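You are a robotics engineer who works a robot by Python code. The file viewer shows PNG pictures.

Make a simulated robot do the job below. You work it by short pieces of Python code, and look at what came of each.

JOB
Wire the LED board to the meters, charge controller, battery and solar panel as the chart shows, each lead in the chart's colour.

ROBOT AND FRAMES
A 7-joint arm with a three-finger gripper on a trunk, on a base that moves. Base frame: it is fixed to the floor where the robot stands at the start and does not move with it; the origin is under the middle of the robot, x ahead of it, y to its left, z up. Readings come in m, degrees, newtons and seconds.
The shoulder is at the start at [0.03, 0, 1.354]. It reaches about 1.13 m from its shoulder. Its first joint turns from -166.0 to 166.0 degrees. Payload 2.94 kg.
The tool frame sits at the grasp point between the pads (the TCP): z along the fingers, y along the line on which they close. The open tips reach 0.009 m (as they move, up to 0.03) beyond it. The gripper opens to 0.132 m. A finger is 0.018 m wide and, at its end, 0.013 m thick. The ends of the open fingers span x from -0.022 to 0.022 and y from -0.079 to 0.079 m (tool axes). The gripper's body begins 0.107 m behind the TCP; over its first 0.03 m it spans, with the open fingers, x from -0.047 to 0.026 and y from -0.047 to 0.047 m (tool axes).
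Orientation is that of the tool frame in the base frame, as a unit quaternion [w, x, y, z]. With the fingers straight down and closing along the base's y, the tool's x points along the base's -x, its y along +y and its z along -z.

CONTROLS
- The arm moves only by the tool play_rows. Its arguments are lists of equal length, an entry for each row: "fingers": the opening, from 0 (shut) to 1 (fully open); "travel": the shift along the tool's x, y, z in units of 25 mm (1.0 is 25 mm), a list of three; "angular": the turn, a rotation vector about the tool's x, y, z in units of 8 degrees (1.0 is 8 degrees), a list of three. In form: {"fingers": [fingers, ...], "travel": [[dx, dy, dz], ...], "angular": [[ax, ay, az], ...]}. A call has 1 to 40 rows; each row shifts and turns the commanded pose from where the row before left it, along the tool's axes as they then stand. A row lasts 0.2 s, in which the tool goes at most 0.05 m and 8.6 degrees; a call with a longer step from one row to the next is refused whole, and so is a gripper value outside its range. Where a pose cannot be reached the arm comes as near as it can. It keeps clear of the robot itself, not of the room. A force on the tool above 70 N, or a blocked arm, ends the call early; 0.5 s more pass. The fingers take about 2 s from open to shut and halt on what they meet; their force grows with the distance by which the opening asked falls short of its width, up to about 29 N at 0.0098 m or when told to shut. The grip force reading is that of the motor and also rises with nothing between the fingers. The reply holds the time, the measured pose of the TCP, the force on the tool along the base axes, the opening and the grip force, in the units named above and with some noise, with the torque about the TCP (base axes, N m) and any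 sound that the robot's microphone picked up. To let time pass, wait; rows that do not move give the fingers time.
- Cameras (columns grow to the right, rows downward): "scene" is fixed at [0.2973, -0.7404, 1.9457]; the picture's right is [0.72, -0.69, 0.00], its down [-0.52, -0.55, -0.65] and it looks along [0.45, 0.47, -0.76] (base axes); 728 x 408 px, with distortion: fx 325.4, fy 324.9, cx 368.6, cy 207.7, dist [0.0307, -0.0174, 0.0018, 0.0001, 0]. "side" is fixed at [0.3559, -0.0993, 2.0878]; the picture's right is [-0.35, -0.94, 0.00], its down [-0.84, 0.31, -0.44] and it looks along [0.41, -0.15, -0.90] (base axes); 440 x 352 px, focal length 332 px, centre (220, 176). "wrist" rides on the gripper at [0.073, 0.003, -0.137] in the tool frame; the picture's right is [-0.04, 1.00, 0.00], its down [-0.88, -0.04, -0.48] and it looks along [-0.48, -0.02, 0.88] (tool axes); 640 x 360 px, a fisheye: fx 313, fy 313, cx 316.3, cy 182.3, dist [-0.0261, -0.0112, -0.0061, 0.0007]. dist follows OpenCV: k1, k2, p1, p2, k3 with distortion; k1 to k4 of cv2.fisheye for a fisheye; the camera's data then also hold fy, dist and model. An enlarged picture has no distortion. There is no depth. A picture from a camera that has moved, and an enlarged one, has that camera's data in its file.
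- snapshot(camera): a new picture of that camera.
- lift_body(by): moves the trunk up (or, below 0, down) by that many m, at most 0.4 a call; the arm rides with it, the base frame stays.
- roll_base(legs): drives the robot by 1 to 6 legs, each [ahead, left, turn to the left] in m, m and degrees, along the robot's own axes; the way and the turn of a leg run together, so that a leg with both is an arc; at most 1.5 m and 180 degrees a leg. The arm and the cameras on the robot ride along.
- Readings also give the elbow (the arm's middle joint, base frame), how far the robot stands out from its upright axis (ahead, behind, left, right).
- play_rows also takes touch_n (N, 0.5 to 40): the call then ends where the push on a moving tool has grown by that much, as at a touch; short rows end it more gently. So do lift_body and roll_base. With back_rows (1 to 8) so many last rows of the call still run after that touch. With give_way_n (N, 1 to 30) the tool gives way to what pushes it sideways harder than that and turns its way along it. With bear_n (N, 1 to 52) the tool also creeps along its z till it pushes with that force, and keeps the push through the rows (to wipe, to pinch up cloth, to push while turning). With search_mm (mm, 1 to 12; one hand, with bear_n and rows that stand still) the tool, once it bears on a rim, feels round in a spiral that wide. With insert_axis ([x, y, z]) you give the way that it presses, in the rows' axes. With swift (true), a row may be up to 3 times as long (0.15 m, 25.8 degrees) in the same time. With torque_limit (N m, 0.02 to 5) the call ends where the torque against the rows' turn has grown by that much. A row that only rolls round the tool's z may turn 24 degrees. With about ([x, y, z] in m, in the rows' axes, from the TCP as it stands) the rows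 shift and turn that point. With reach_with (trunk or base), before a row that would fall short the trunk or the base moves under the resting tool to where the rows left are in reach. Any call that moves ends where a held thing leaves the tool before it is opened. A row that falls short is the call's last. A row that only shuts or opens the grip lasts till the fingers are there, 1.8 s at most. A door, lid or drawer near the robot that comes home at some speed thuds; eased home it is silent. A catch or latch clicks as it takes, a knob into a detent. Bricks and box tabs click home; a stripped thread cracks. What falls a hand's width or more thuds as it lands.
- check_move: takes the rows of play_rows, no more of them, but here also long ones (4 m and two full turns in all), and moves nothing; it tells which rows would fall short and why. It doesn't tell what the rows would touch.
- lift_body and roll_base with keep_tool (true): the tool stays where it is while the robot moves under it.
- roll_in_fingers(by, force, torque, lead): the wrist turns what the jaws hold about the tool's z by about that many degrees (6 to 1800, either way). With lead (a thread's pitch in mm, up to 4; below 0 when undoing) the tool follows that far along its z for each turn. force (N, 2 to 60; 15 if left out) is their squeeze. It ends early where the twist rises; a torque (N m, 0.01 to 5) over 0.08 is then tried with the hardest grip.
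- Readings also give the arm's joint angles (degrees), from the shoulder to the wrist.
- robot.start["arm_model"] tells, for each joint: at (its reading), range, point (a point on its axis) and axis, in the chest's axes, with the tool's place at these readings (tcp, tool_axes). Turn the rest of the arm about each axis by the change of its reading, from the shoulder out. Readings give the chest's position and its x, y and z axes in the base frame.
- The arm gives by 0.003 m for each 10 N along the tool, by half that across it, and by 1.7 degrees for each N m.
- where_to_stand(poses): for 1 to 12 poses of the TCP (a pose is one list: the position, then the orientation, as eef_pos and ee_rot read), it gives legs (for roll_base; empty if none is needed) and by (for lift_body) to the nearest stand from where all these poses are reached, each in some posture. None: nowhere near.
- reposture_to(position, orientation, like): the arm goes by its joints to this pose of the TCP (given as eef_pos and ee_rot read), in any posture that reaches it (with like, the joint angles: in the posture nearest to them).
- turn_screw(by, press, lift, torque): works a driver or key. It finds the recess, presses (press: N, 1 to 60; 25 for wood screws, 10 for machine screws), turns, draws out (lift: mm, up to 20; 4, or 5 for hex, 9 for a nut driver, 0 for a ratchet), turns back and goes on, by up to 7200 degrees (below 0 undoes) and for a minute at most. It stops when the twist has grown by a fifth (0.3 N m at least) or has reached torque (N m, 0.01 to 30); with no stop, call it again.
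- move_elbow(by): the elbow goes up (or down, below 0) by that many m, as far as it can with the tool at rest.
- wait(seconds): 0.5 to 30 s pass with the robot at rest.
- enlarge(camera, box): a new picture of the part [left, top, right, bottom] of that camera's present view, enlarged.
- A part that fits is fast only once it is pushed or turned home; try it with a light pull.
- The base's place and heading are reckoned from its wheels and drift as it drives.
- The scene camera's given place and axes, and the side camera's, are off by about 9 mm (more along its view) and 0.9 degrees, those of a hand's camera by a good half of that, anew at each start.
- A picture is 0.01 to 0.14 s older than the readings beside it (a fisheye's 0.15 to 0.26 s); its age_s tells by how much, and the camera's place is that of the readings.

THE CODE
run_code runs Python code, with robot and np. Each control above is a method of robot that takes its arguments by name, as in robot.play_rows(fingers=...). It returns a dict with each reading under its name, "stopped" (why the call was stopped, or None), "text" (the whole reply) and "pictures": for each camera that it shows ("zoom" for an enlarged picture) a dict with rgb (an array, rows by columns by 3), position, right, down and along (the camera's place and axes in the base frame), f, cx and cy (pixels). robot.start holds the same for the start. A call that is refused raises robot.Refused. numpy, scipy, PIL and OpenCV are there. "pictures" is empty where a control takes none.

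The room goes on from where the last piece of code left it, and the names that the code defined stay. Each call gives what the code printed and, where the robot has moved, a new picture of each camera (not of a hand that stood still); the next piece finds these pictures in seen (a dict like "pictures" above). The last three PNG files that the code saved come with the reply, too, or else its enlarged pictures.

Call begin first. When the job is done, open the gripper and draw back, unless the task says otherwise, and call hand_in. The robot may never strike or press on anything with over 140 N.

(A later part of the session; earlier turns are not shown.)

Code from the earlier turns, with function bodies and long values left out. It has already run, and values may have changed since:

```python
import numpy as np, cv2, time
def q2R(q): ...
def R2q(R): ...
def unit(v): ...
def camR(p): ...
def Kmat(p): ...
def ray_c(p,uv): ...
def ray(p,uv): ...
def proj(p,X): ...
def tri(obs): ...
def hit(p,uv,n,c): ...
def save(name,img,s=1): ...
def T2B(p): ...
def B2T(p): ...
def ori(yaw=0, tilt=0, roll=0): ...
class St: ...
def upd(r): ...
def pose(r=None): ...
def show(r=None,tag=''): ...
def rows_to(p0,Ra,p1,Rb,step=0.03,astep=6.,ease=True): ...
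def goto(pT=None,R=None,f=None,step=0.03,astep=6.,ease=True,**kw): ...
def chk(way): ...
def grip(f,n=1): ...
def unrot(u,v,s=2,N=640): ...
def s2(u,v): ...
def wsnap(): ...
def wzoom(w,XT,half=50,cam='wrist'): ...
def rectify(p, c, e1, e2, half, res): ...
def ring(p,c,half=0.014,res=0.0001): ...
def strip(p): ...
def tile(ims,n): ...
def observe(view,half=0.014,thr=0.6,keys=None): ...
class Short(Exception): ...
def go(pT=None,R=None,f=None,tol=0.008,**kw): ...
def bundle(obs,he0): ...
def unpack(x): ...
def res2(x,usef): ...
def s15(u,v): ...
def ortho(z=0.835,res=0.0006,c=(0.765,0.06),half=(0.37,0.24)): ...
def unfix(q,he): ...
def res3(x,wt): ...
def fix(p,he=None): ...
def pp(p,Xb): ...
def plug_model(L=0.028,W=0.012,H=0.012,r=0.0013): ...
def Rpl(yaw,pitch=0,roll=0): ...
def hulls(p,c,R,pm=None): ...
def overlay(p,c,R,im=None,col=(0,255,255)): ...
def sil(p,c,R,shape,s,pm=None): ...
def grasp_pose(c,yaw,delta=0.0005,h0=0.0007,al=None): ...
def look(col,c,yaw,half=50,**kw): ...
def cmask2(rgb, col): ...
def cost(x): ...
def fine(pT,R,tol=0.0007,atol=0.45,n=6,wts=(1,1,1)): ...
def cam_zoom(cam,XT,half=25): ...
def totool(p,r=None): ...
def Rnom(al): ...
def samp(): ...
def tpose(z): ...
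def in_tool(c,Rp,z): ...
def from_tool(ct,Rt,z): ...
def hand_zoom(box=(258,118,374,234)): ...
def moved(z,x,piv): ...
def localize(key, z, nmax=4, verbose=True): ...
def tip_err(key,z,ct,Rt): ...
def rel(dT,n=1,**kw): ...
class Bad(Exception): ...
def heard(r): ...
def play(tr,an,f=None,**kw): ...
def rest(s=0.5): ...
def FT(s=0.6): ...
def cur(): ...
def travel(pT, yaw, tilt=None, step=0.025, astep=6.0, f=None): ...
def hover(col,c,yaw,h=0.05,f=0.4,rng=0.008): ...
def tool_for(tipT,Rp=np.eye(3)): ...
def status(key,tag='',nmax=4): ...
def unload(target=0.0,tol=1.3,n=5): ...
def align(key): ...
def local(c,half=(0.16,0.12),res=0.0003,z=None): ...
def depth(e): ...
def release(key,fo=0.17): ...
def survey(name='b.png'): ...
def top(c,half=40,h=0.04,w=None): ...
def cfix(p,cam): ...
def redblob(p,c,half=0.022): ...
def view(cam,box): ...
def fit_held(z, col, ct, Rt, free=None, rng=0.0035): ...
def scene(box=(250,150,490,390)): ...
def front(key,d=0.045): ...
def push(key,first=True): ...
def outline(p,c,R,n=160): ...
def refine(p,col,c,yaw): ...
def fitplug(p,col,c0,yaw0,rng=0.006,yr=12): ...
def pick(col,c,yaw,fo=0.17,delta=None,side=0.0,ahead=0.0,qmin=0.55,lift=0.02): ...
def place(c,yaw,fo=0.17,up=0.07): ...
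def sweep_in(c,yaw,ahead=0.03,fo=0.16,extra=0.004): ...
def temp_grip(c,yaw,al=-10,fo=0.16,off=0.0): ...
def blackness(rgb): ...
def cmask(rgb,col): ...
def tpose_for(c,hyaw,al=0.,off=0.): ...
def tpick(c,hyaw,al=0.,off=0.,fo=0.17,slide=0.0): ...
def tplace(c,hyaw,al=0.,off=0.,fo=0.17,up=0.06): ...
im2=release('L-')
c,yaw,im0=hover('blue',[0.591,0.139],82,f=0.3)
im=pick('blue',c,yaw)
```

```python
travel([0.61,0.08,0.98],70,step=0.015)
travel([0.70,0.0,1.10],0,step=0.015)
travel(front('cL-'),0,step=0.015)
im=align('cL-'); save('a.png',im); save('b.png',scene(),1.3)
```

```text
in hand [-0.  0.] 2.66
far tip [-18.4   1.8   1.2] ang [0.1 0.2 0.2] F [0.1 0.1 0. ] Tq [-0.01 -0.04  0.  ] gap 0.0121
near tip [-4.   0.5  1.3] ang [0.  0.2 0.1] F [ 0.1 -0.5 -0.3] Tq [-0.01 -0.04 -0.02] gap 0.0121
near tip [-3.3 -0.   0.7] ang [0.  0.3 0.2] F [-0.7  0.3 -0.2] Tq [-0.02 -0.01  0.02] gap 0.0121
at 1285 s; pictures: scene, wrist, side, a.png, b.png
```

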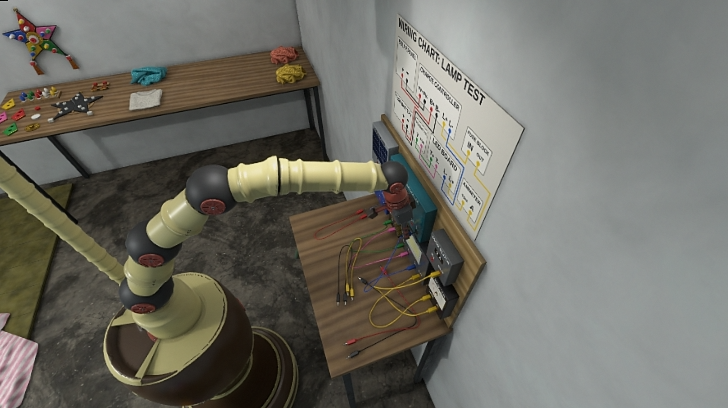

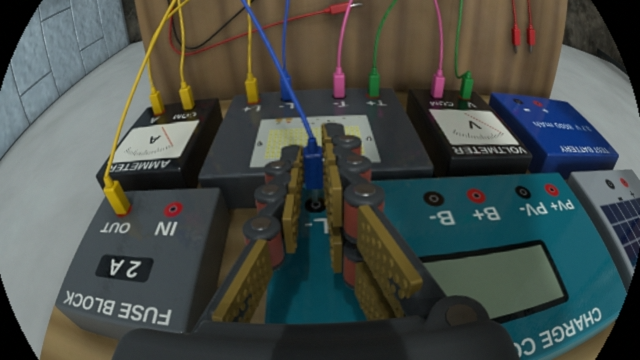

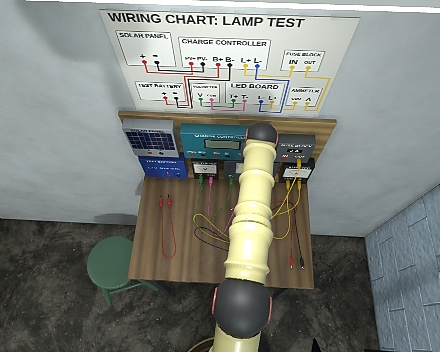

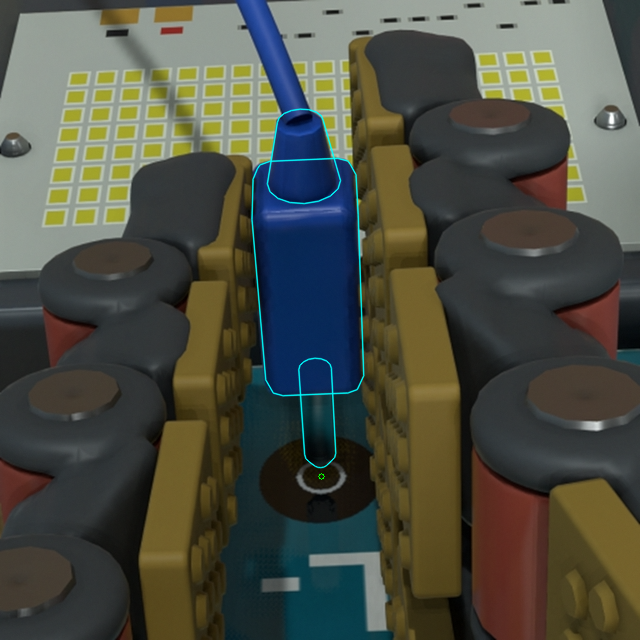

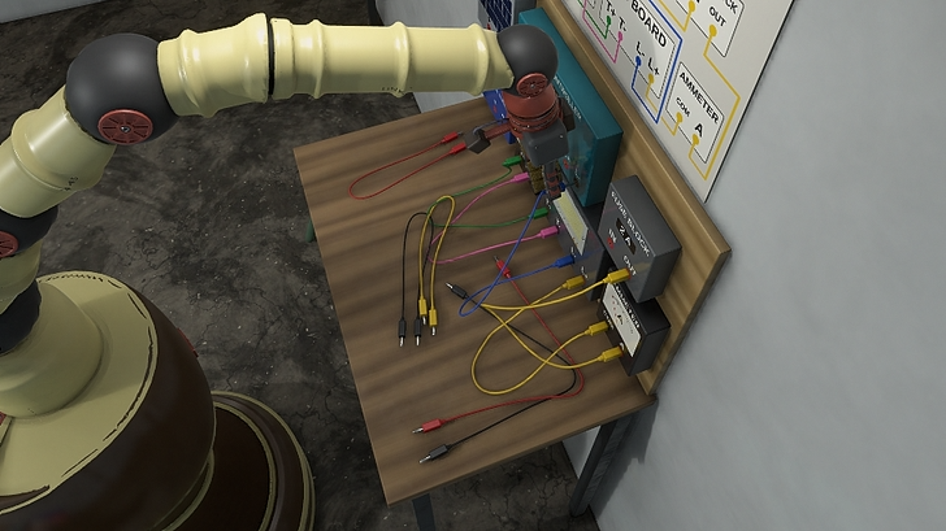

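```python
im=push('cL-'); im2=release('cL-'); save('a.png',tile([im,im2],2))
```

```text
enter tip [3.9 0.2 0.4] ang [-0.2  0.   0.3] F [-1.5  2.1  0.6] Tq [0.02 0.03 0.1 ] gap 0.0121
   SOUND 1293.7 ['heard: snap']
seat tip [16.1 -0.   0.2] ang [-0.1 -0.6  0.3] F [-11.4   0.7   2.7] Tq [0.01 0.18 0.04] gap 0.0121
depth 16.4
pull tip [16.1  0.1  0.5] ang [-0.3  0.   0.1] F [ 3.9 -2.2 -1.1] Tq [-0.11 -0.12 -0.09] gap 0.0121
at 1307 s; pictures: scene, wrist, side, a.png
```

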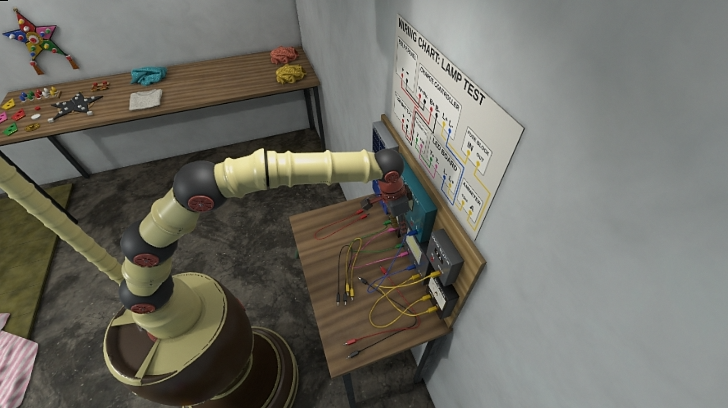

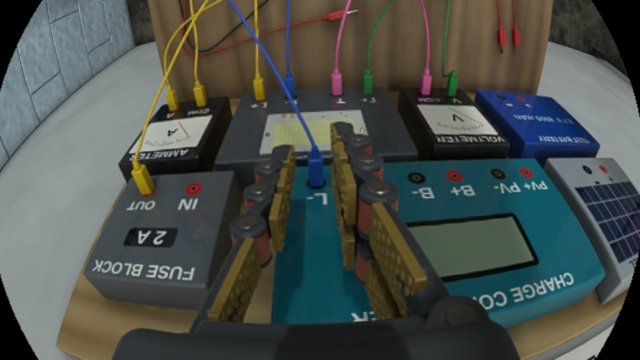

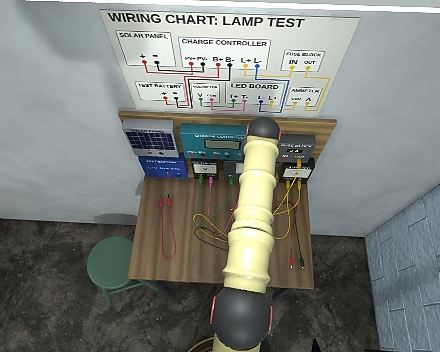

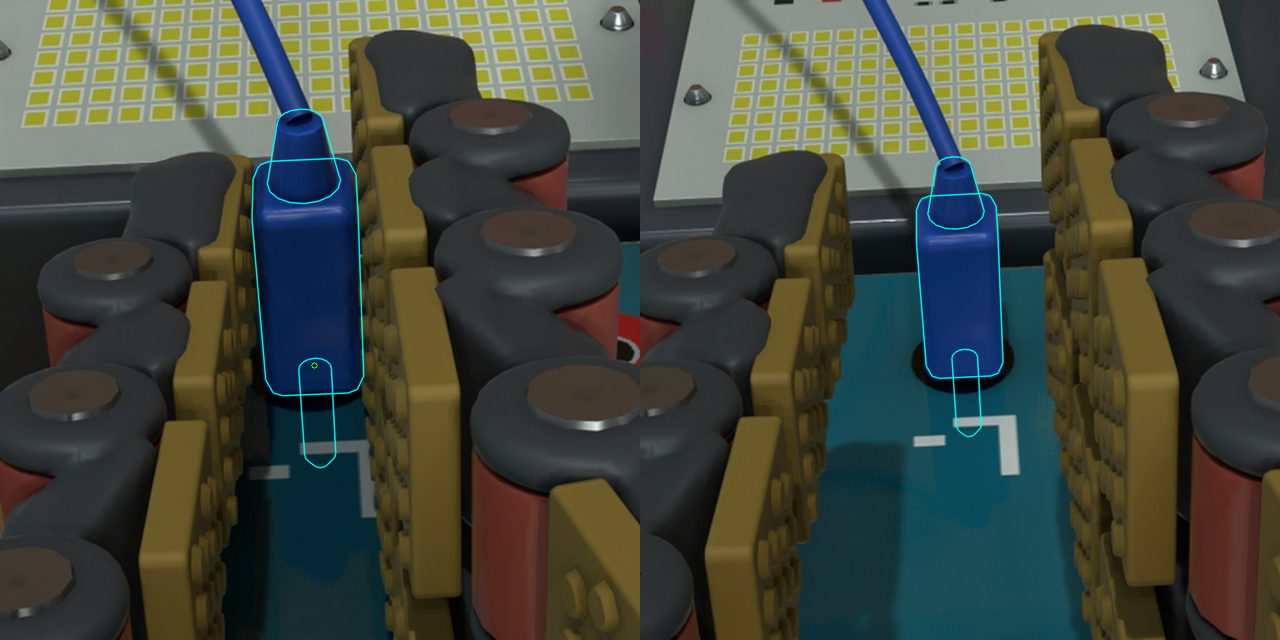

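```python
travel([0.80,0.02,1.17],0,12)
survey(); grip(0.0); rest()
travel([0.68,0.16,1.05],0,0,f=1.0); rest()
save('a.png',local([0.74,0.13],0.10,0.00025)); save('c.png',scene((310,220,390,320)),1.3)
```

```text
at 1320 s; pictures: scene, wrist, side, b.png, a.png, c.png
```

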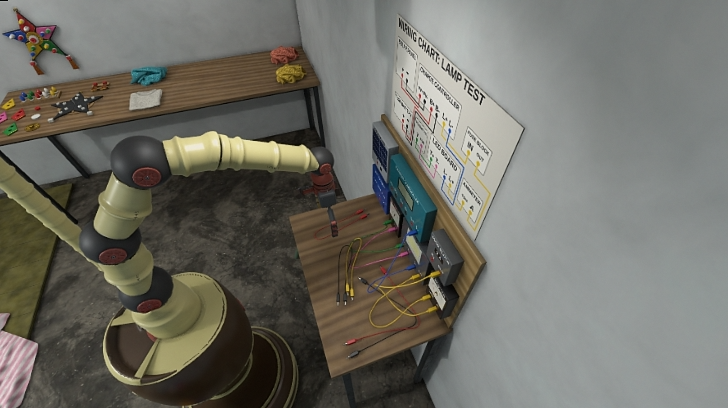

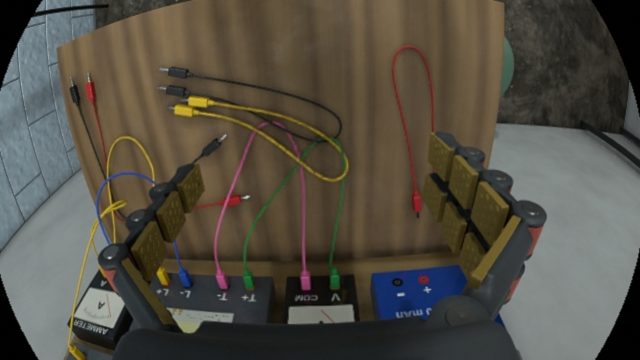

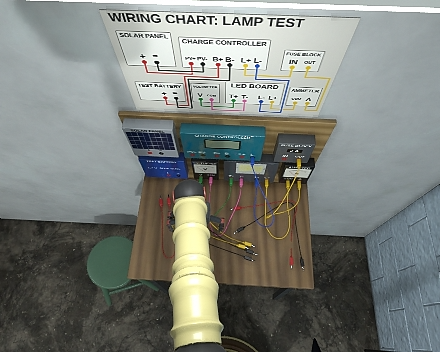

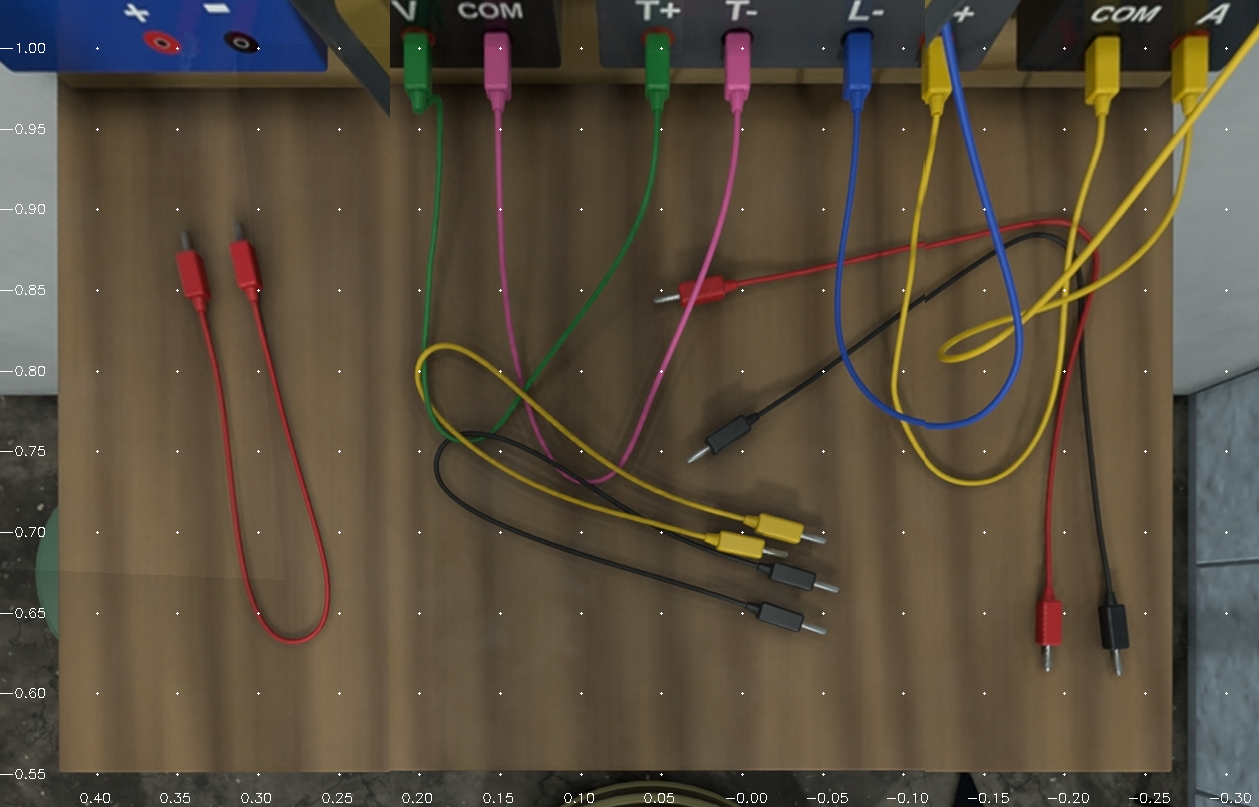

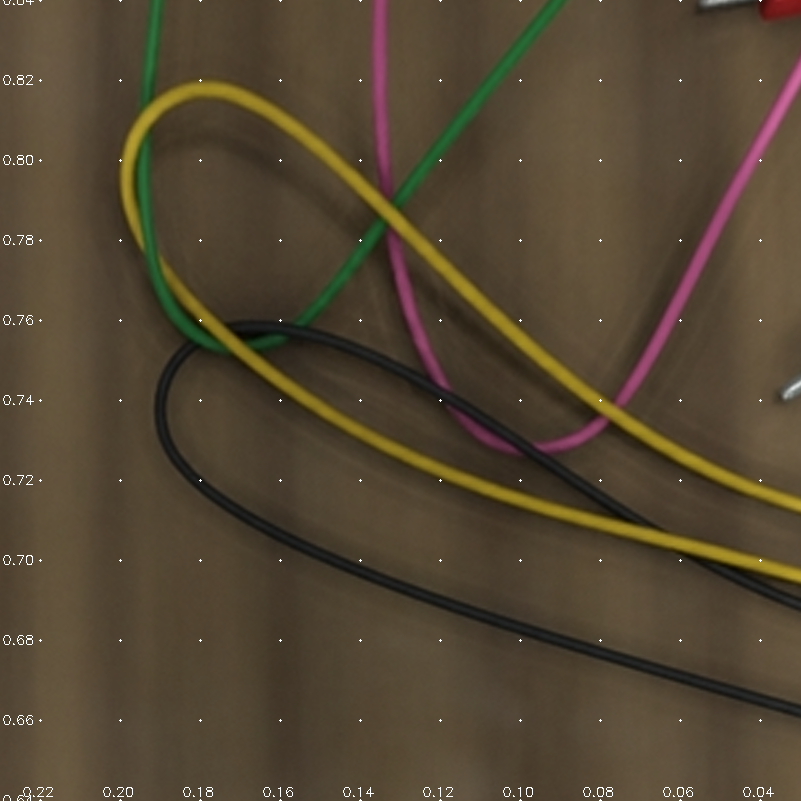

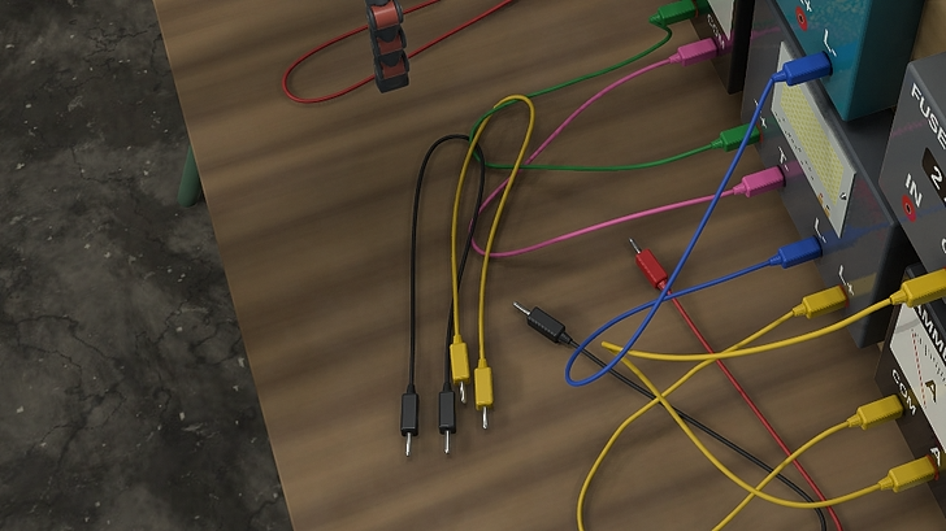

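```python
travel([0.70,0.03,0.98],-101,12,f=0.26)
c,yaw,im0=hover('yellow',[0.702,-0.023],-101,f=0.26,rng=0.004)
save('a.png',im0); save('b.png',local([0.685,-0.015],0.05,0.00014))
```

```text
plug yellow [ 0.7005 -0.0237  0.8057] -105.4 fill 0.964
at 1327 s; pictures: scene, wrist, side, a.png, b.png
```

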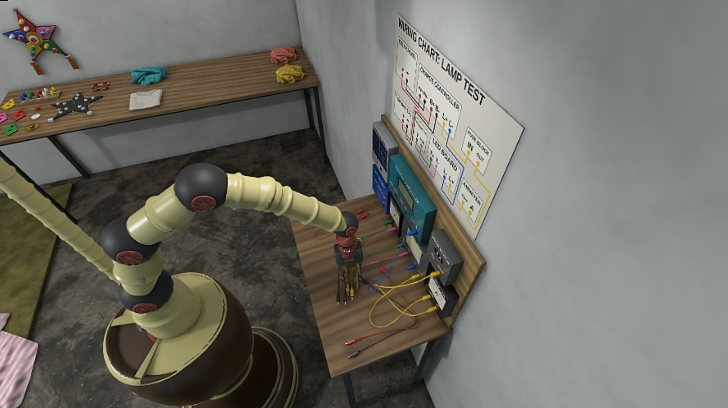

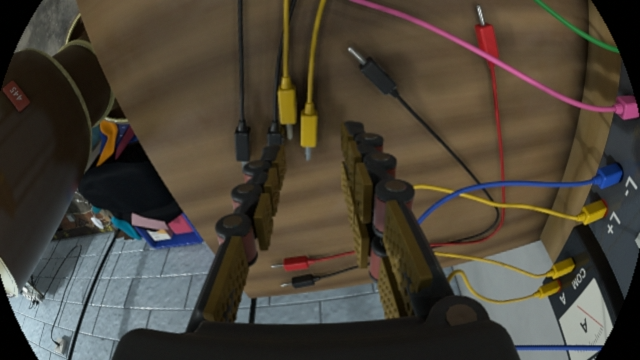

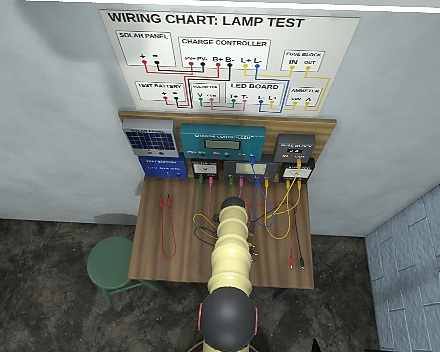

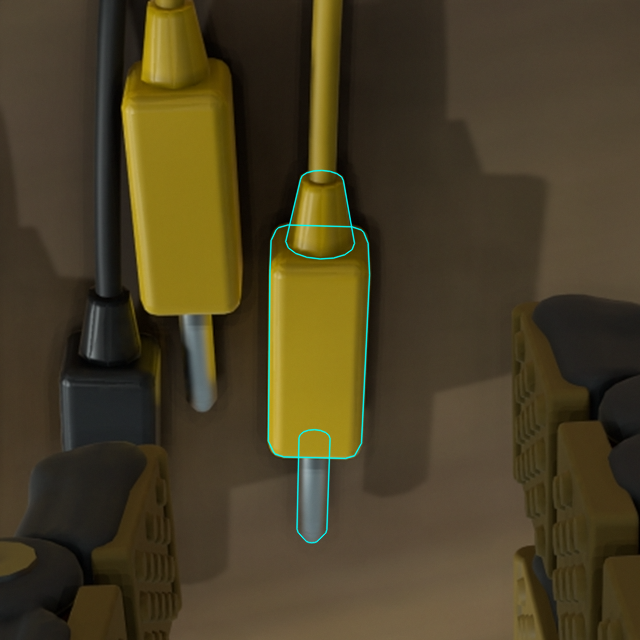

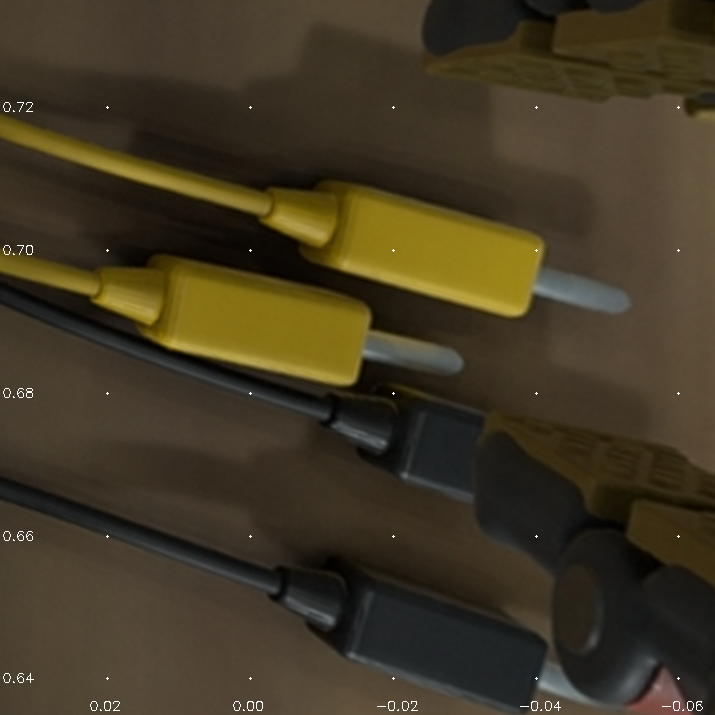

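```python
src=open('lib14.py').read()
src=src.replace("ahead=0.0,qmin","ahead=0.0,side2=0.0,qmin").replace("rel(np.array([e[0],e[1],0])+fw*ahead,","rel(np.array([e[0],e[1],0])+fw*ahead+nrm*side2,")
src=src.replace("    if ahead: rel(-fw*ahead,5,touch_n=4)\n","    if side2: rel(-nrm*side2,2)\n    if ahead: rel(-fw*ahead,8,touch_n=4)\n")
open('lib18.py','w').write(src); exec(src)
im=pick('yellow',c,yaw,fo=0.16,side=0.002,ahead=0.038,side2=0.0035); save('a.png',im); save('b.png',scene((310,220,390,320)),1.3)
```

```text
at table: along -2.9 across -0.5 dz -4.7 eefz 0.8372 fit 0.87
Traceback (most recent call last):
  File "code97", line 5, in <module>
    im=pick('yellow',c,yaw,fo=0.16,side=0.002,ahead=0.038,side2=0.0035); save('a.png',im); save('b.png',scene((310,220,390,320)),1.3)
Bad: stands too high
at 1337 s; pictures: scene, wrist, side, a.png
```

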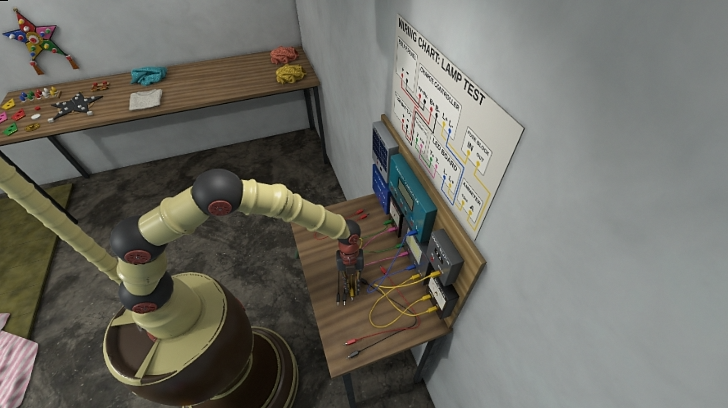

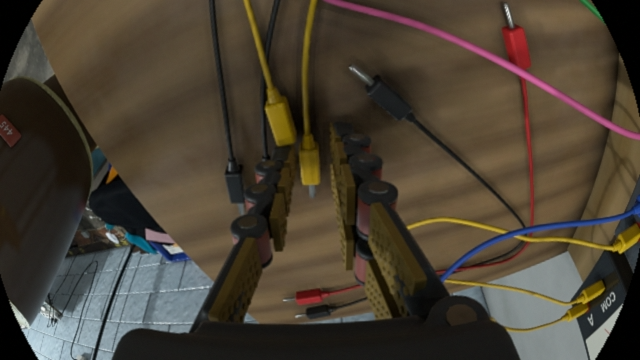

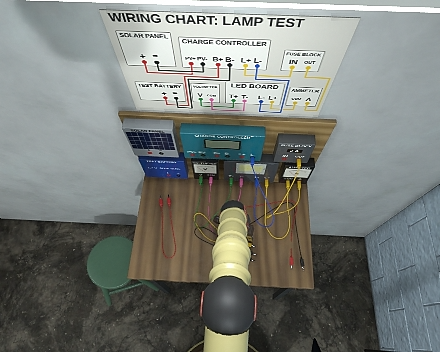

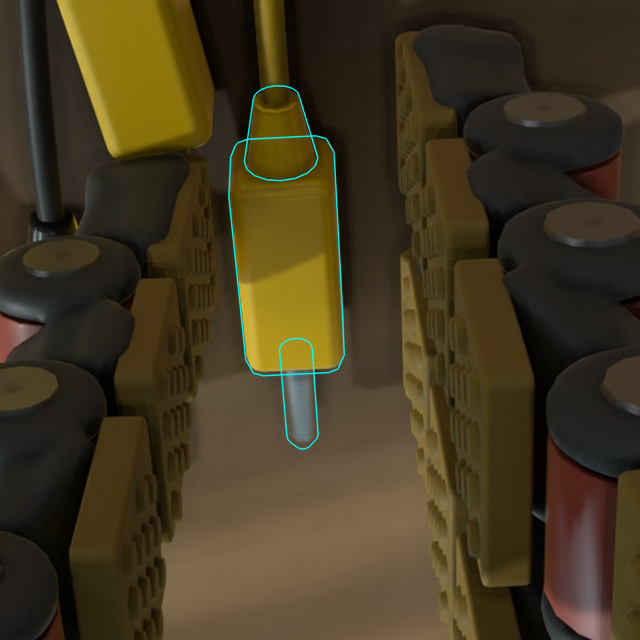

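```python
fw=np.array([np.cos(np.radians(yaw)),np.sin(np.radians(yaw)),0]); nrm=np.array([-fw[1],fw[0],0])
rel([0,0,0.003],2); rel(-fw*0.012,4,touch_n=4); rel(-fw*0.016-nrm*0.003,6,touch_n=4); rel(fw*0.02+nrm*0.002,4); rel([0,0,0.03],4); rest()
c,yaw,z=look('yellow',c,yaw,rng=0.002,yr=0); save('a.png',overlay(z,c,Rpl(yaw)))
```

```text
plug yellow [ 0.6992 -0.0237  0.8057] -105.4 fill 0.963
at 1344 s; pictures: scene, wrist, side, a.png
```

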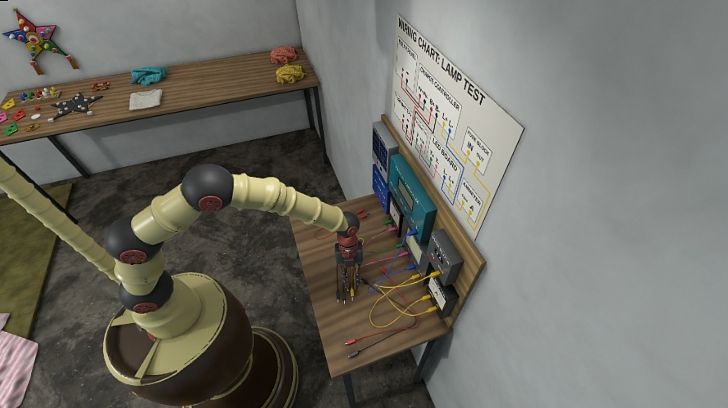

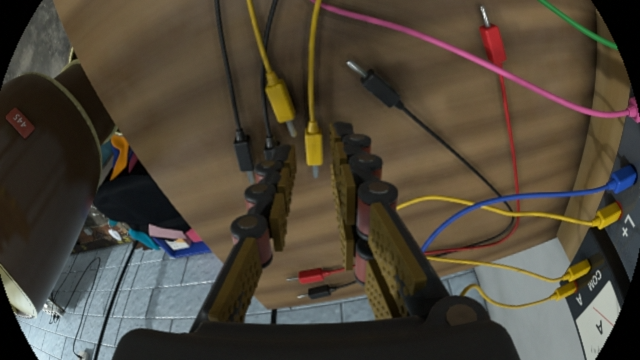

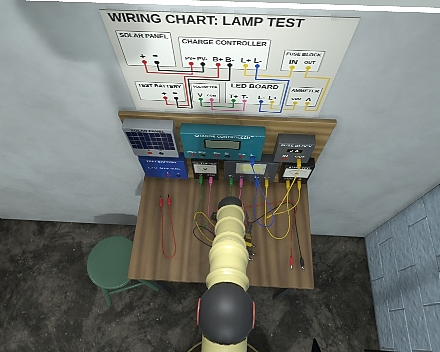

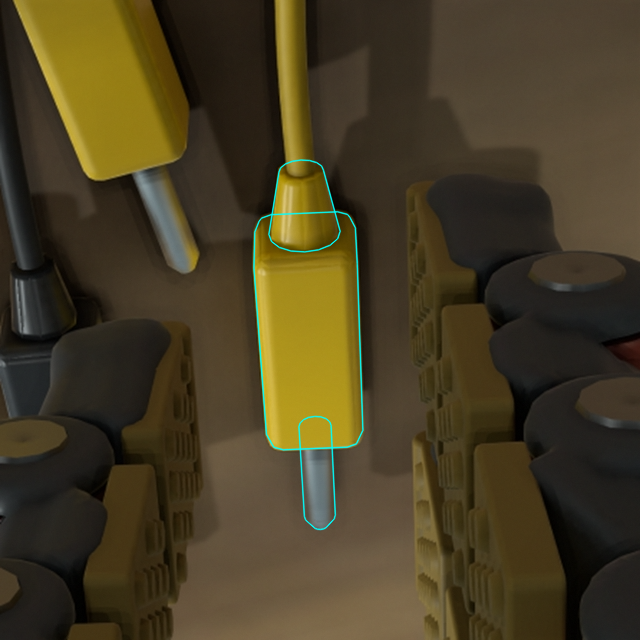

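```python
src=open('lib18.py').read()
src=src.replace("    if ahead: rel(-fw*ahead,8,touch_n=4)\n","    if ahead:\n        rel([0,0,-0.008],10,touch_n=2.5); rel([0,0,0.0008]); rel(-fw*(ahead+0.008),10); rel(fw*0.008+[0,0,0.002],3)\n")
open('lib18.py','w').write(src); exec(src)
im=pick('yellow',c,yaw,fo=0.16,side=0.002,ahead=0.015); save('a.png',im); save('b.png',scene((310,220,390,320)),1.3)
```

```text
at table: along -0.9 across -0.1 dz 0.0 eefz 0.8331 fit 0.96
gap 0.0121 grip 29.0 F [ 0.7  0.1 -0.1]
held [-0.0083 -0.0001  0.03  ] [0.1 0. ] 4.9 gap 0.0121
at 1360 s; pictures: scene, wrist, side, a.png, b.png
```

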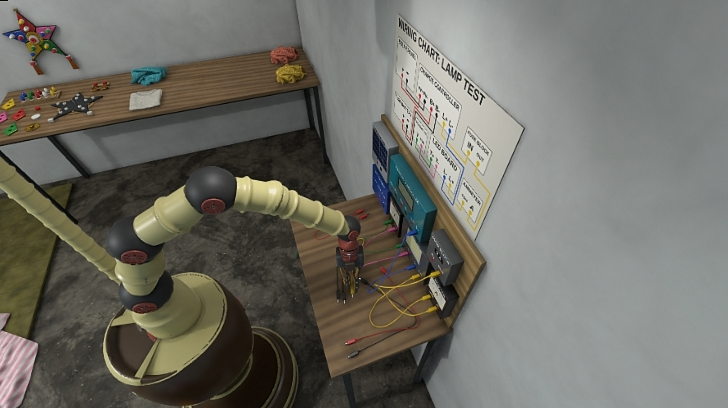

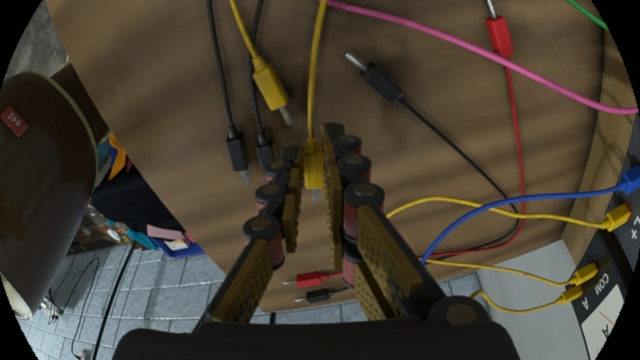

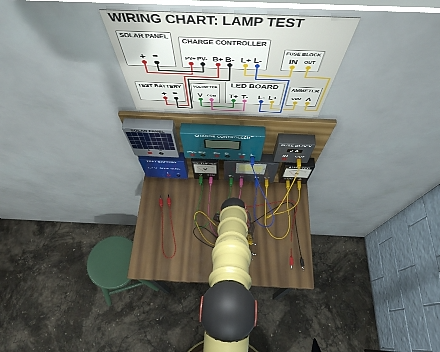

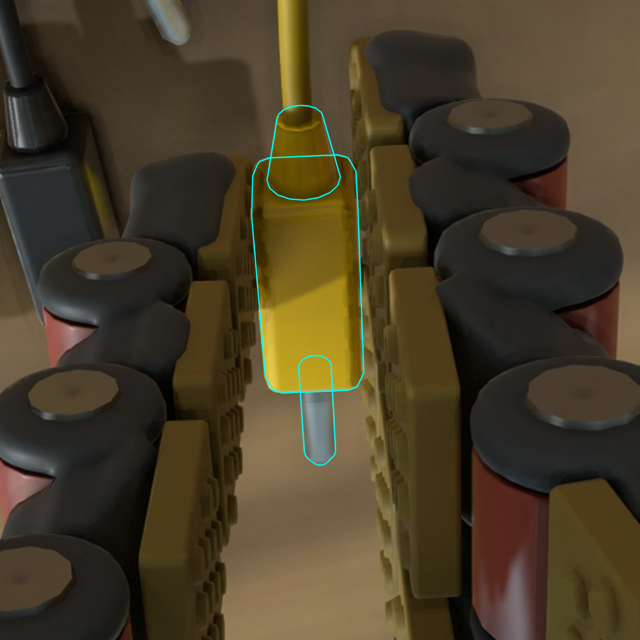

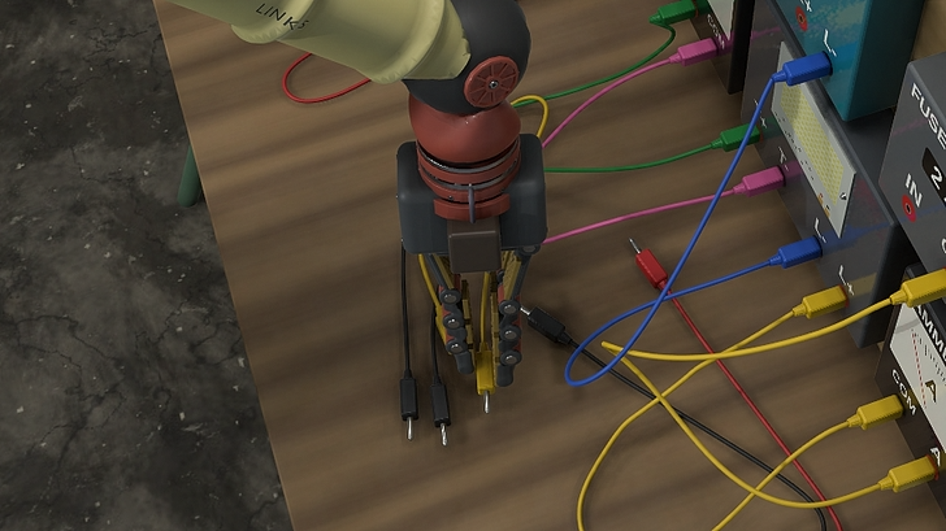

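```python
travel([0.70,0.02,0.95],-90,step=0.012)
travel([0.73,0.16,1.04],0,step=0.015)
travel([0.74,0.33,1.00],75,step=0.015)
show(); save('a.png',scene(),1.3)
```

```text
t 1371.0 pT [0.7388 0.3283 1.0007] yaw/roll/tilt [75.3 -0.2 12. ] FT [ 0.3  0.3 -0.6] gap 0.0121 grip 28.8 stop None
at 1371 s; pictures: scene, wrist, side, a.png
```

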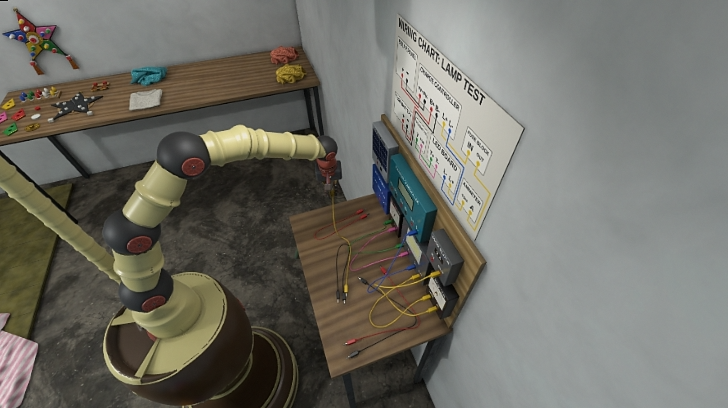

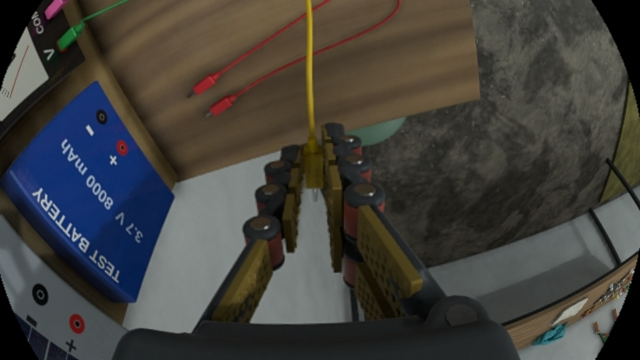

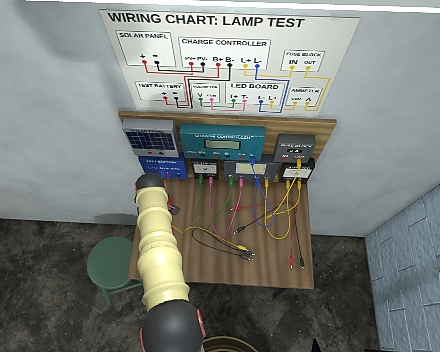

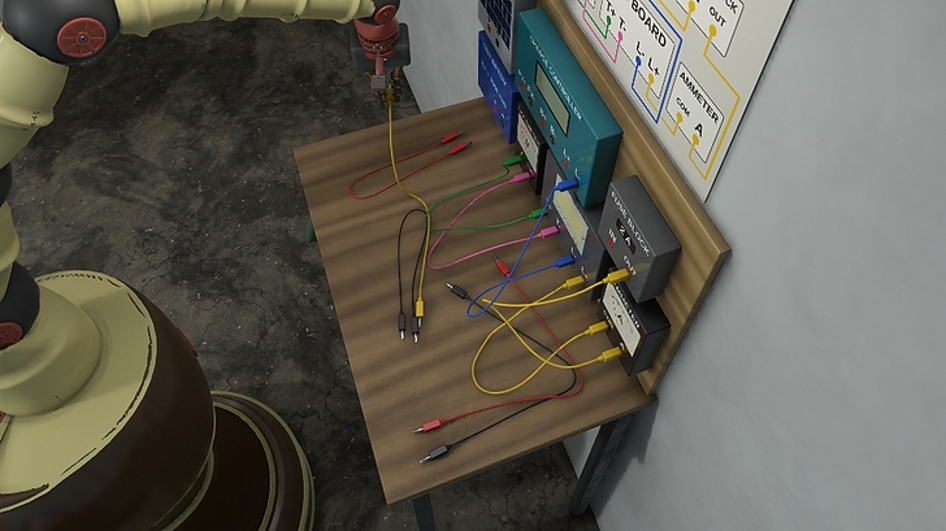

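```python
travel([0.74,0.40,0.98],90,step=0.01)
r=rel([-0.01,0.15,0.02],16,touch_n=4); show(); a=scene((280,170,420,320))
if not r['stopped']:
    r=rel([-0.02,0.07,0.03],10,touch_n=4); show()
save('a.png',tile([a,scene((280,170,420,320))],2))
```

```text
t 1380.6 pT [0.7314 0.5496 0.9997] yaw/roll/tilt [89.9  0.2 12.1] FT [0.4 0.9 0. ] gap 0.0121 grip 28.7 stop None
 t 1384.3 pT [0.7125 0.619  1.029 ] yaw/roll/tilt [90.   0.3 12. ] FT [-0.1 -0.2  0.2] gap 0.0121 grip 28.5 stop None
at 1385 s; pictures: scene, wrist, side, a.png
```

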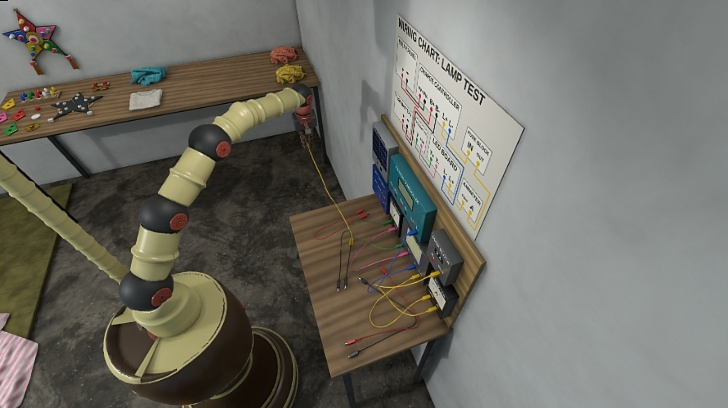

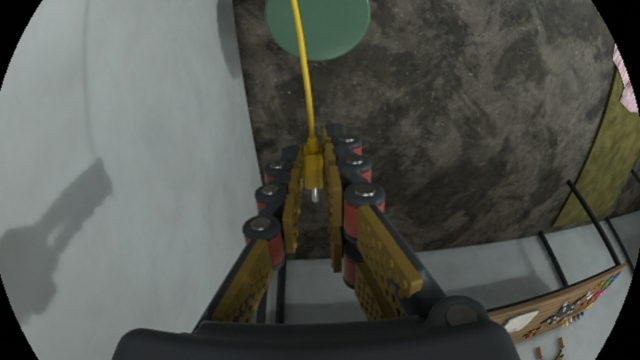

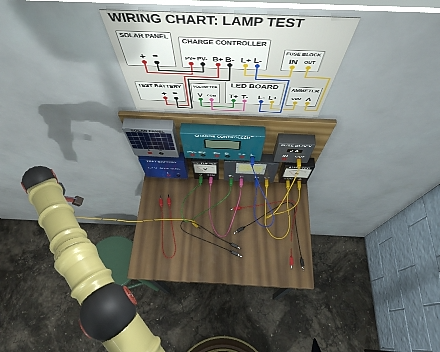

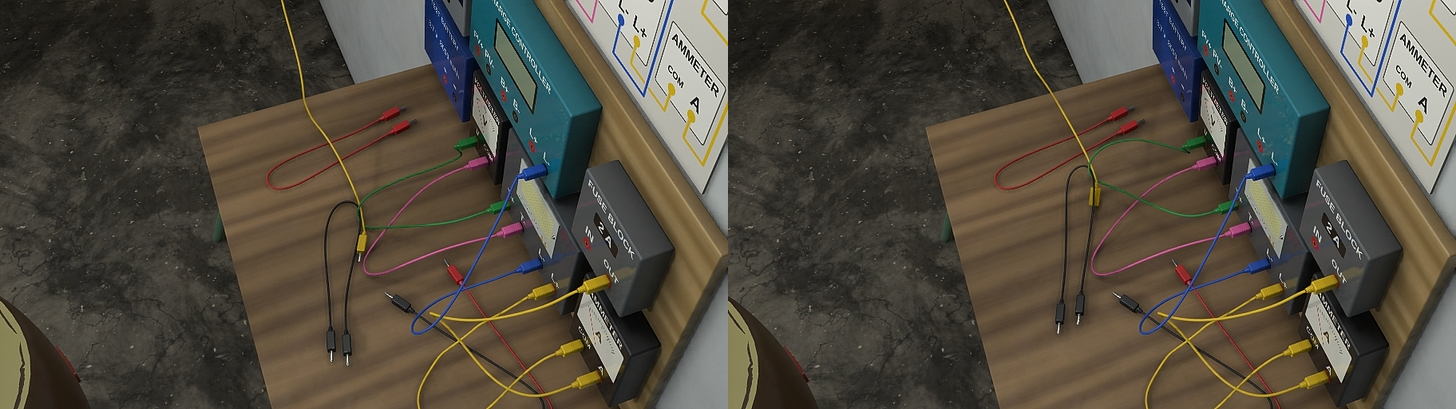

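```python
a=view('scene',(325,210,385,265)); b=view('side',(165,190,235,246))
save('a.png',a['rgb'],1.6); save('b.png',b['rgb'],2)
```

```text
at 1385 s; pictures: a.png, b.png
```

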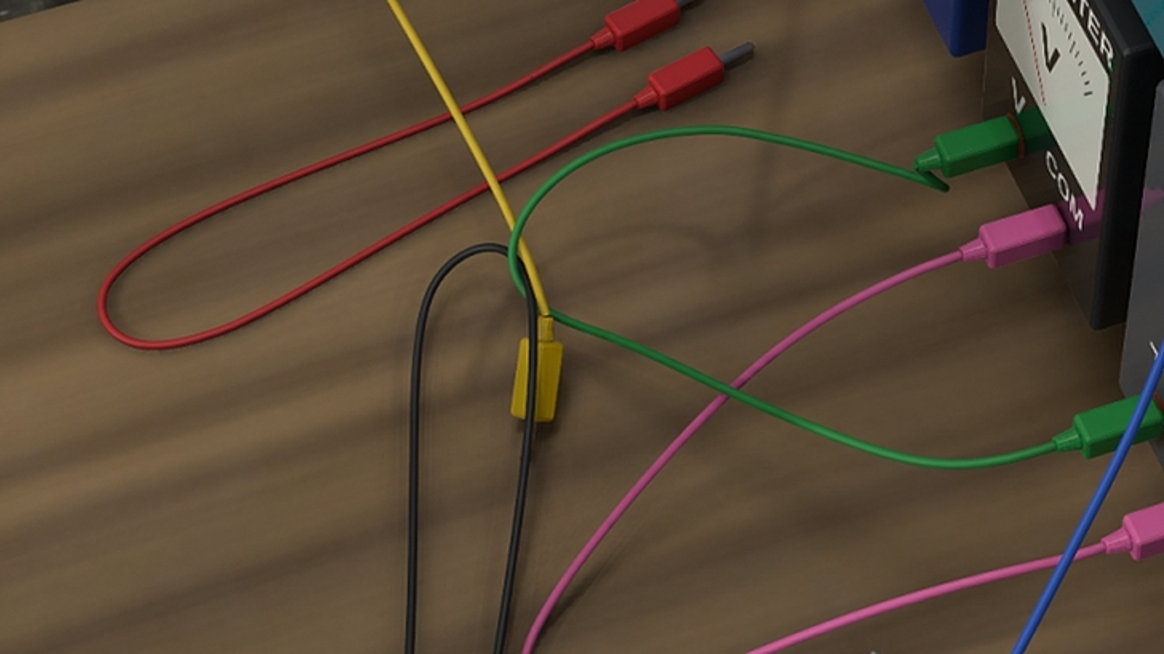

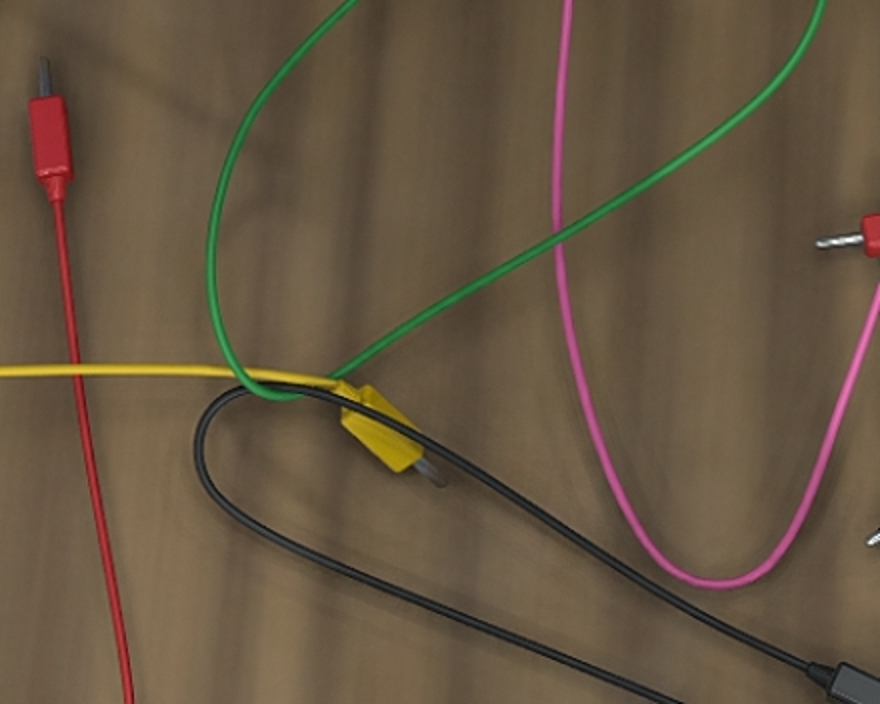

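```python
print(chk([([0.70,0.72,1.03],ori(90,12))])['text'])
r=rel([-0.01,0.05,-0.02],12,touch_n=3); show(); a=scene((300,180,400,280))
if not r['stopped']:
    r=rel([-0.01,0.04,0.0],10,touch_n=3); show()
save('a.png',tile([a,scene((300,180,400,280))],2))
```

```text
every row is in reach
 t 1387.7 pT [0.7027 0.6713 1.0097] yaw/roll/tilt [89.9  0.2 12.1] FT [-0.3  0.1 -0.6] gap 0.0121 grip 29.0 stop None
 t 1391.5 pT [0.6928 0.7095 1.0087] yaw/roll/tilt [90.   0.3 12. ] FT [-0.1  0.1 -0.5] gap 0.0121 grip 28.5 stop None
at 1392 s; pictures: scene, wrist, side, a.png
```

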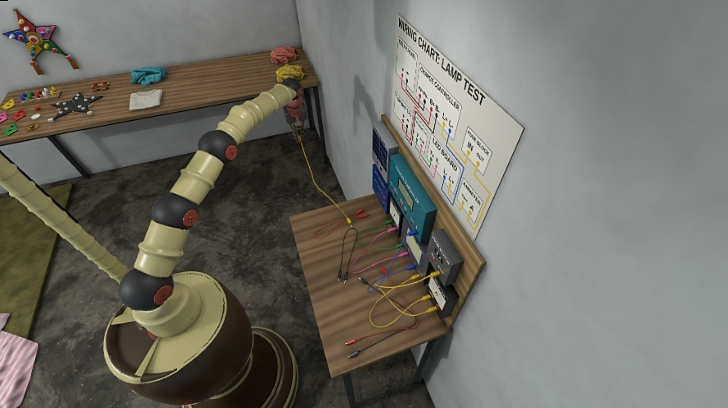

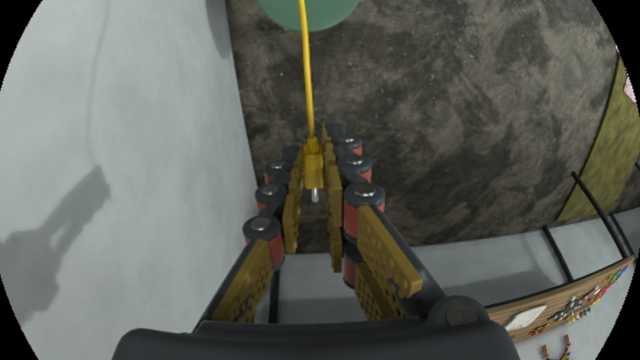

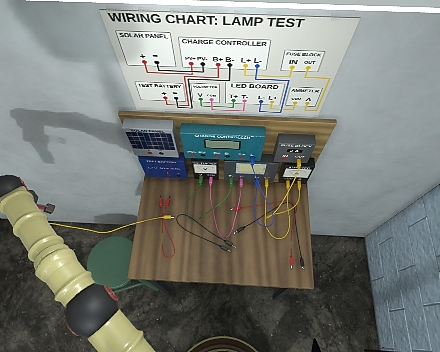

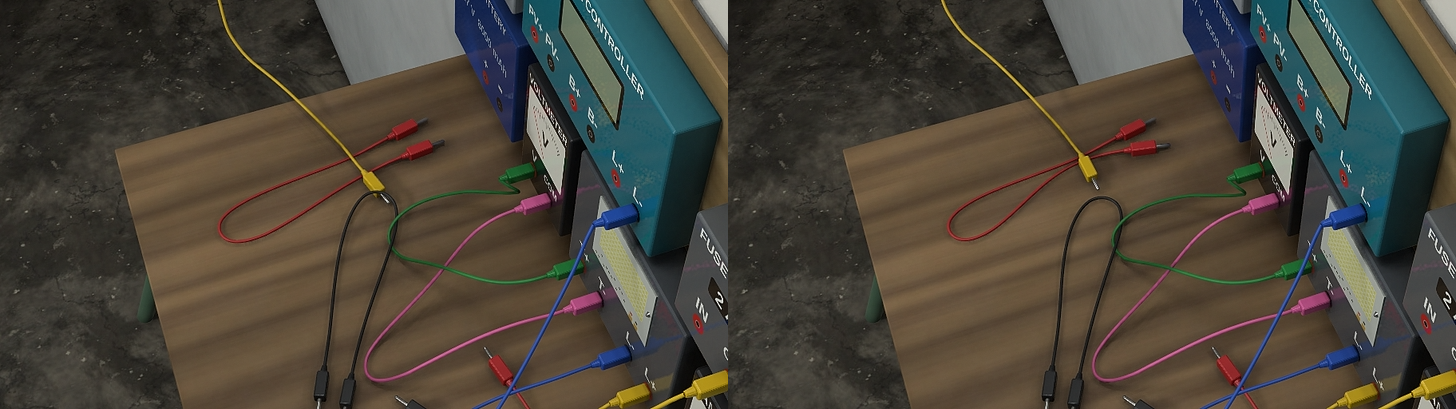

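```python
way=[([0.72,0.62,1.15],70,20),([0.74,0.48,1.245],35,35),([0.76,0.32,1.29],0,48),([0.76,0.30,1.37],-10,52),([0.62,0.22,1.36],-10,52)]
t=chk([(p,ori(y,t)) for p,y,t in way])['text']; print(t)
if 'every row' in t:
    for i,(p,y,t) in enumerate(way): travel(p,y,t,step=0.015 if i<3 else 0.007)
    rest(3); show()
    a=view('scene',(280,190,360,270)); b=view('side',(150,230,230,310))
    save('a.png',tile([a['rgb'],b['rgb']],2))
```

```text
every row is in reach
 t 1415.7 pT [0.6202 0.2194 1.3604] yaw/roll/tilt [-10.6  -0.   51.8] FT [-0.2  0.   0. ] gap 0.0121 grip 28.9 stop None
at 1416 s; pictures: scene, wrist, side, a.png
```

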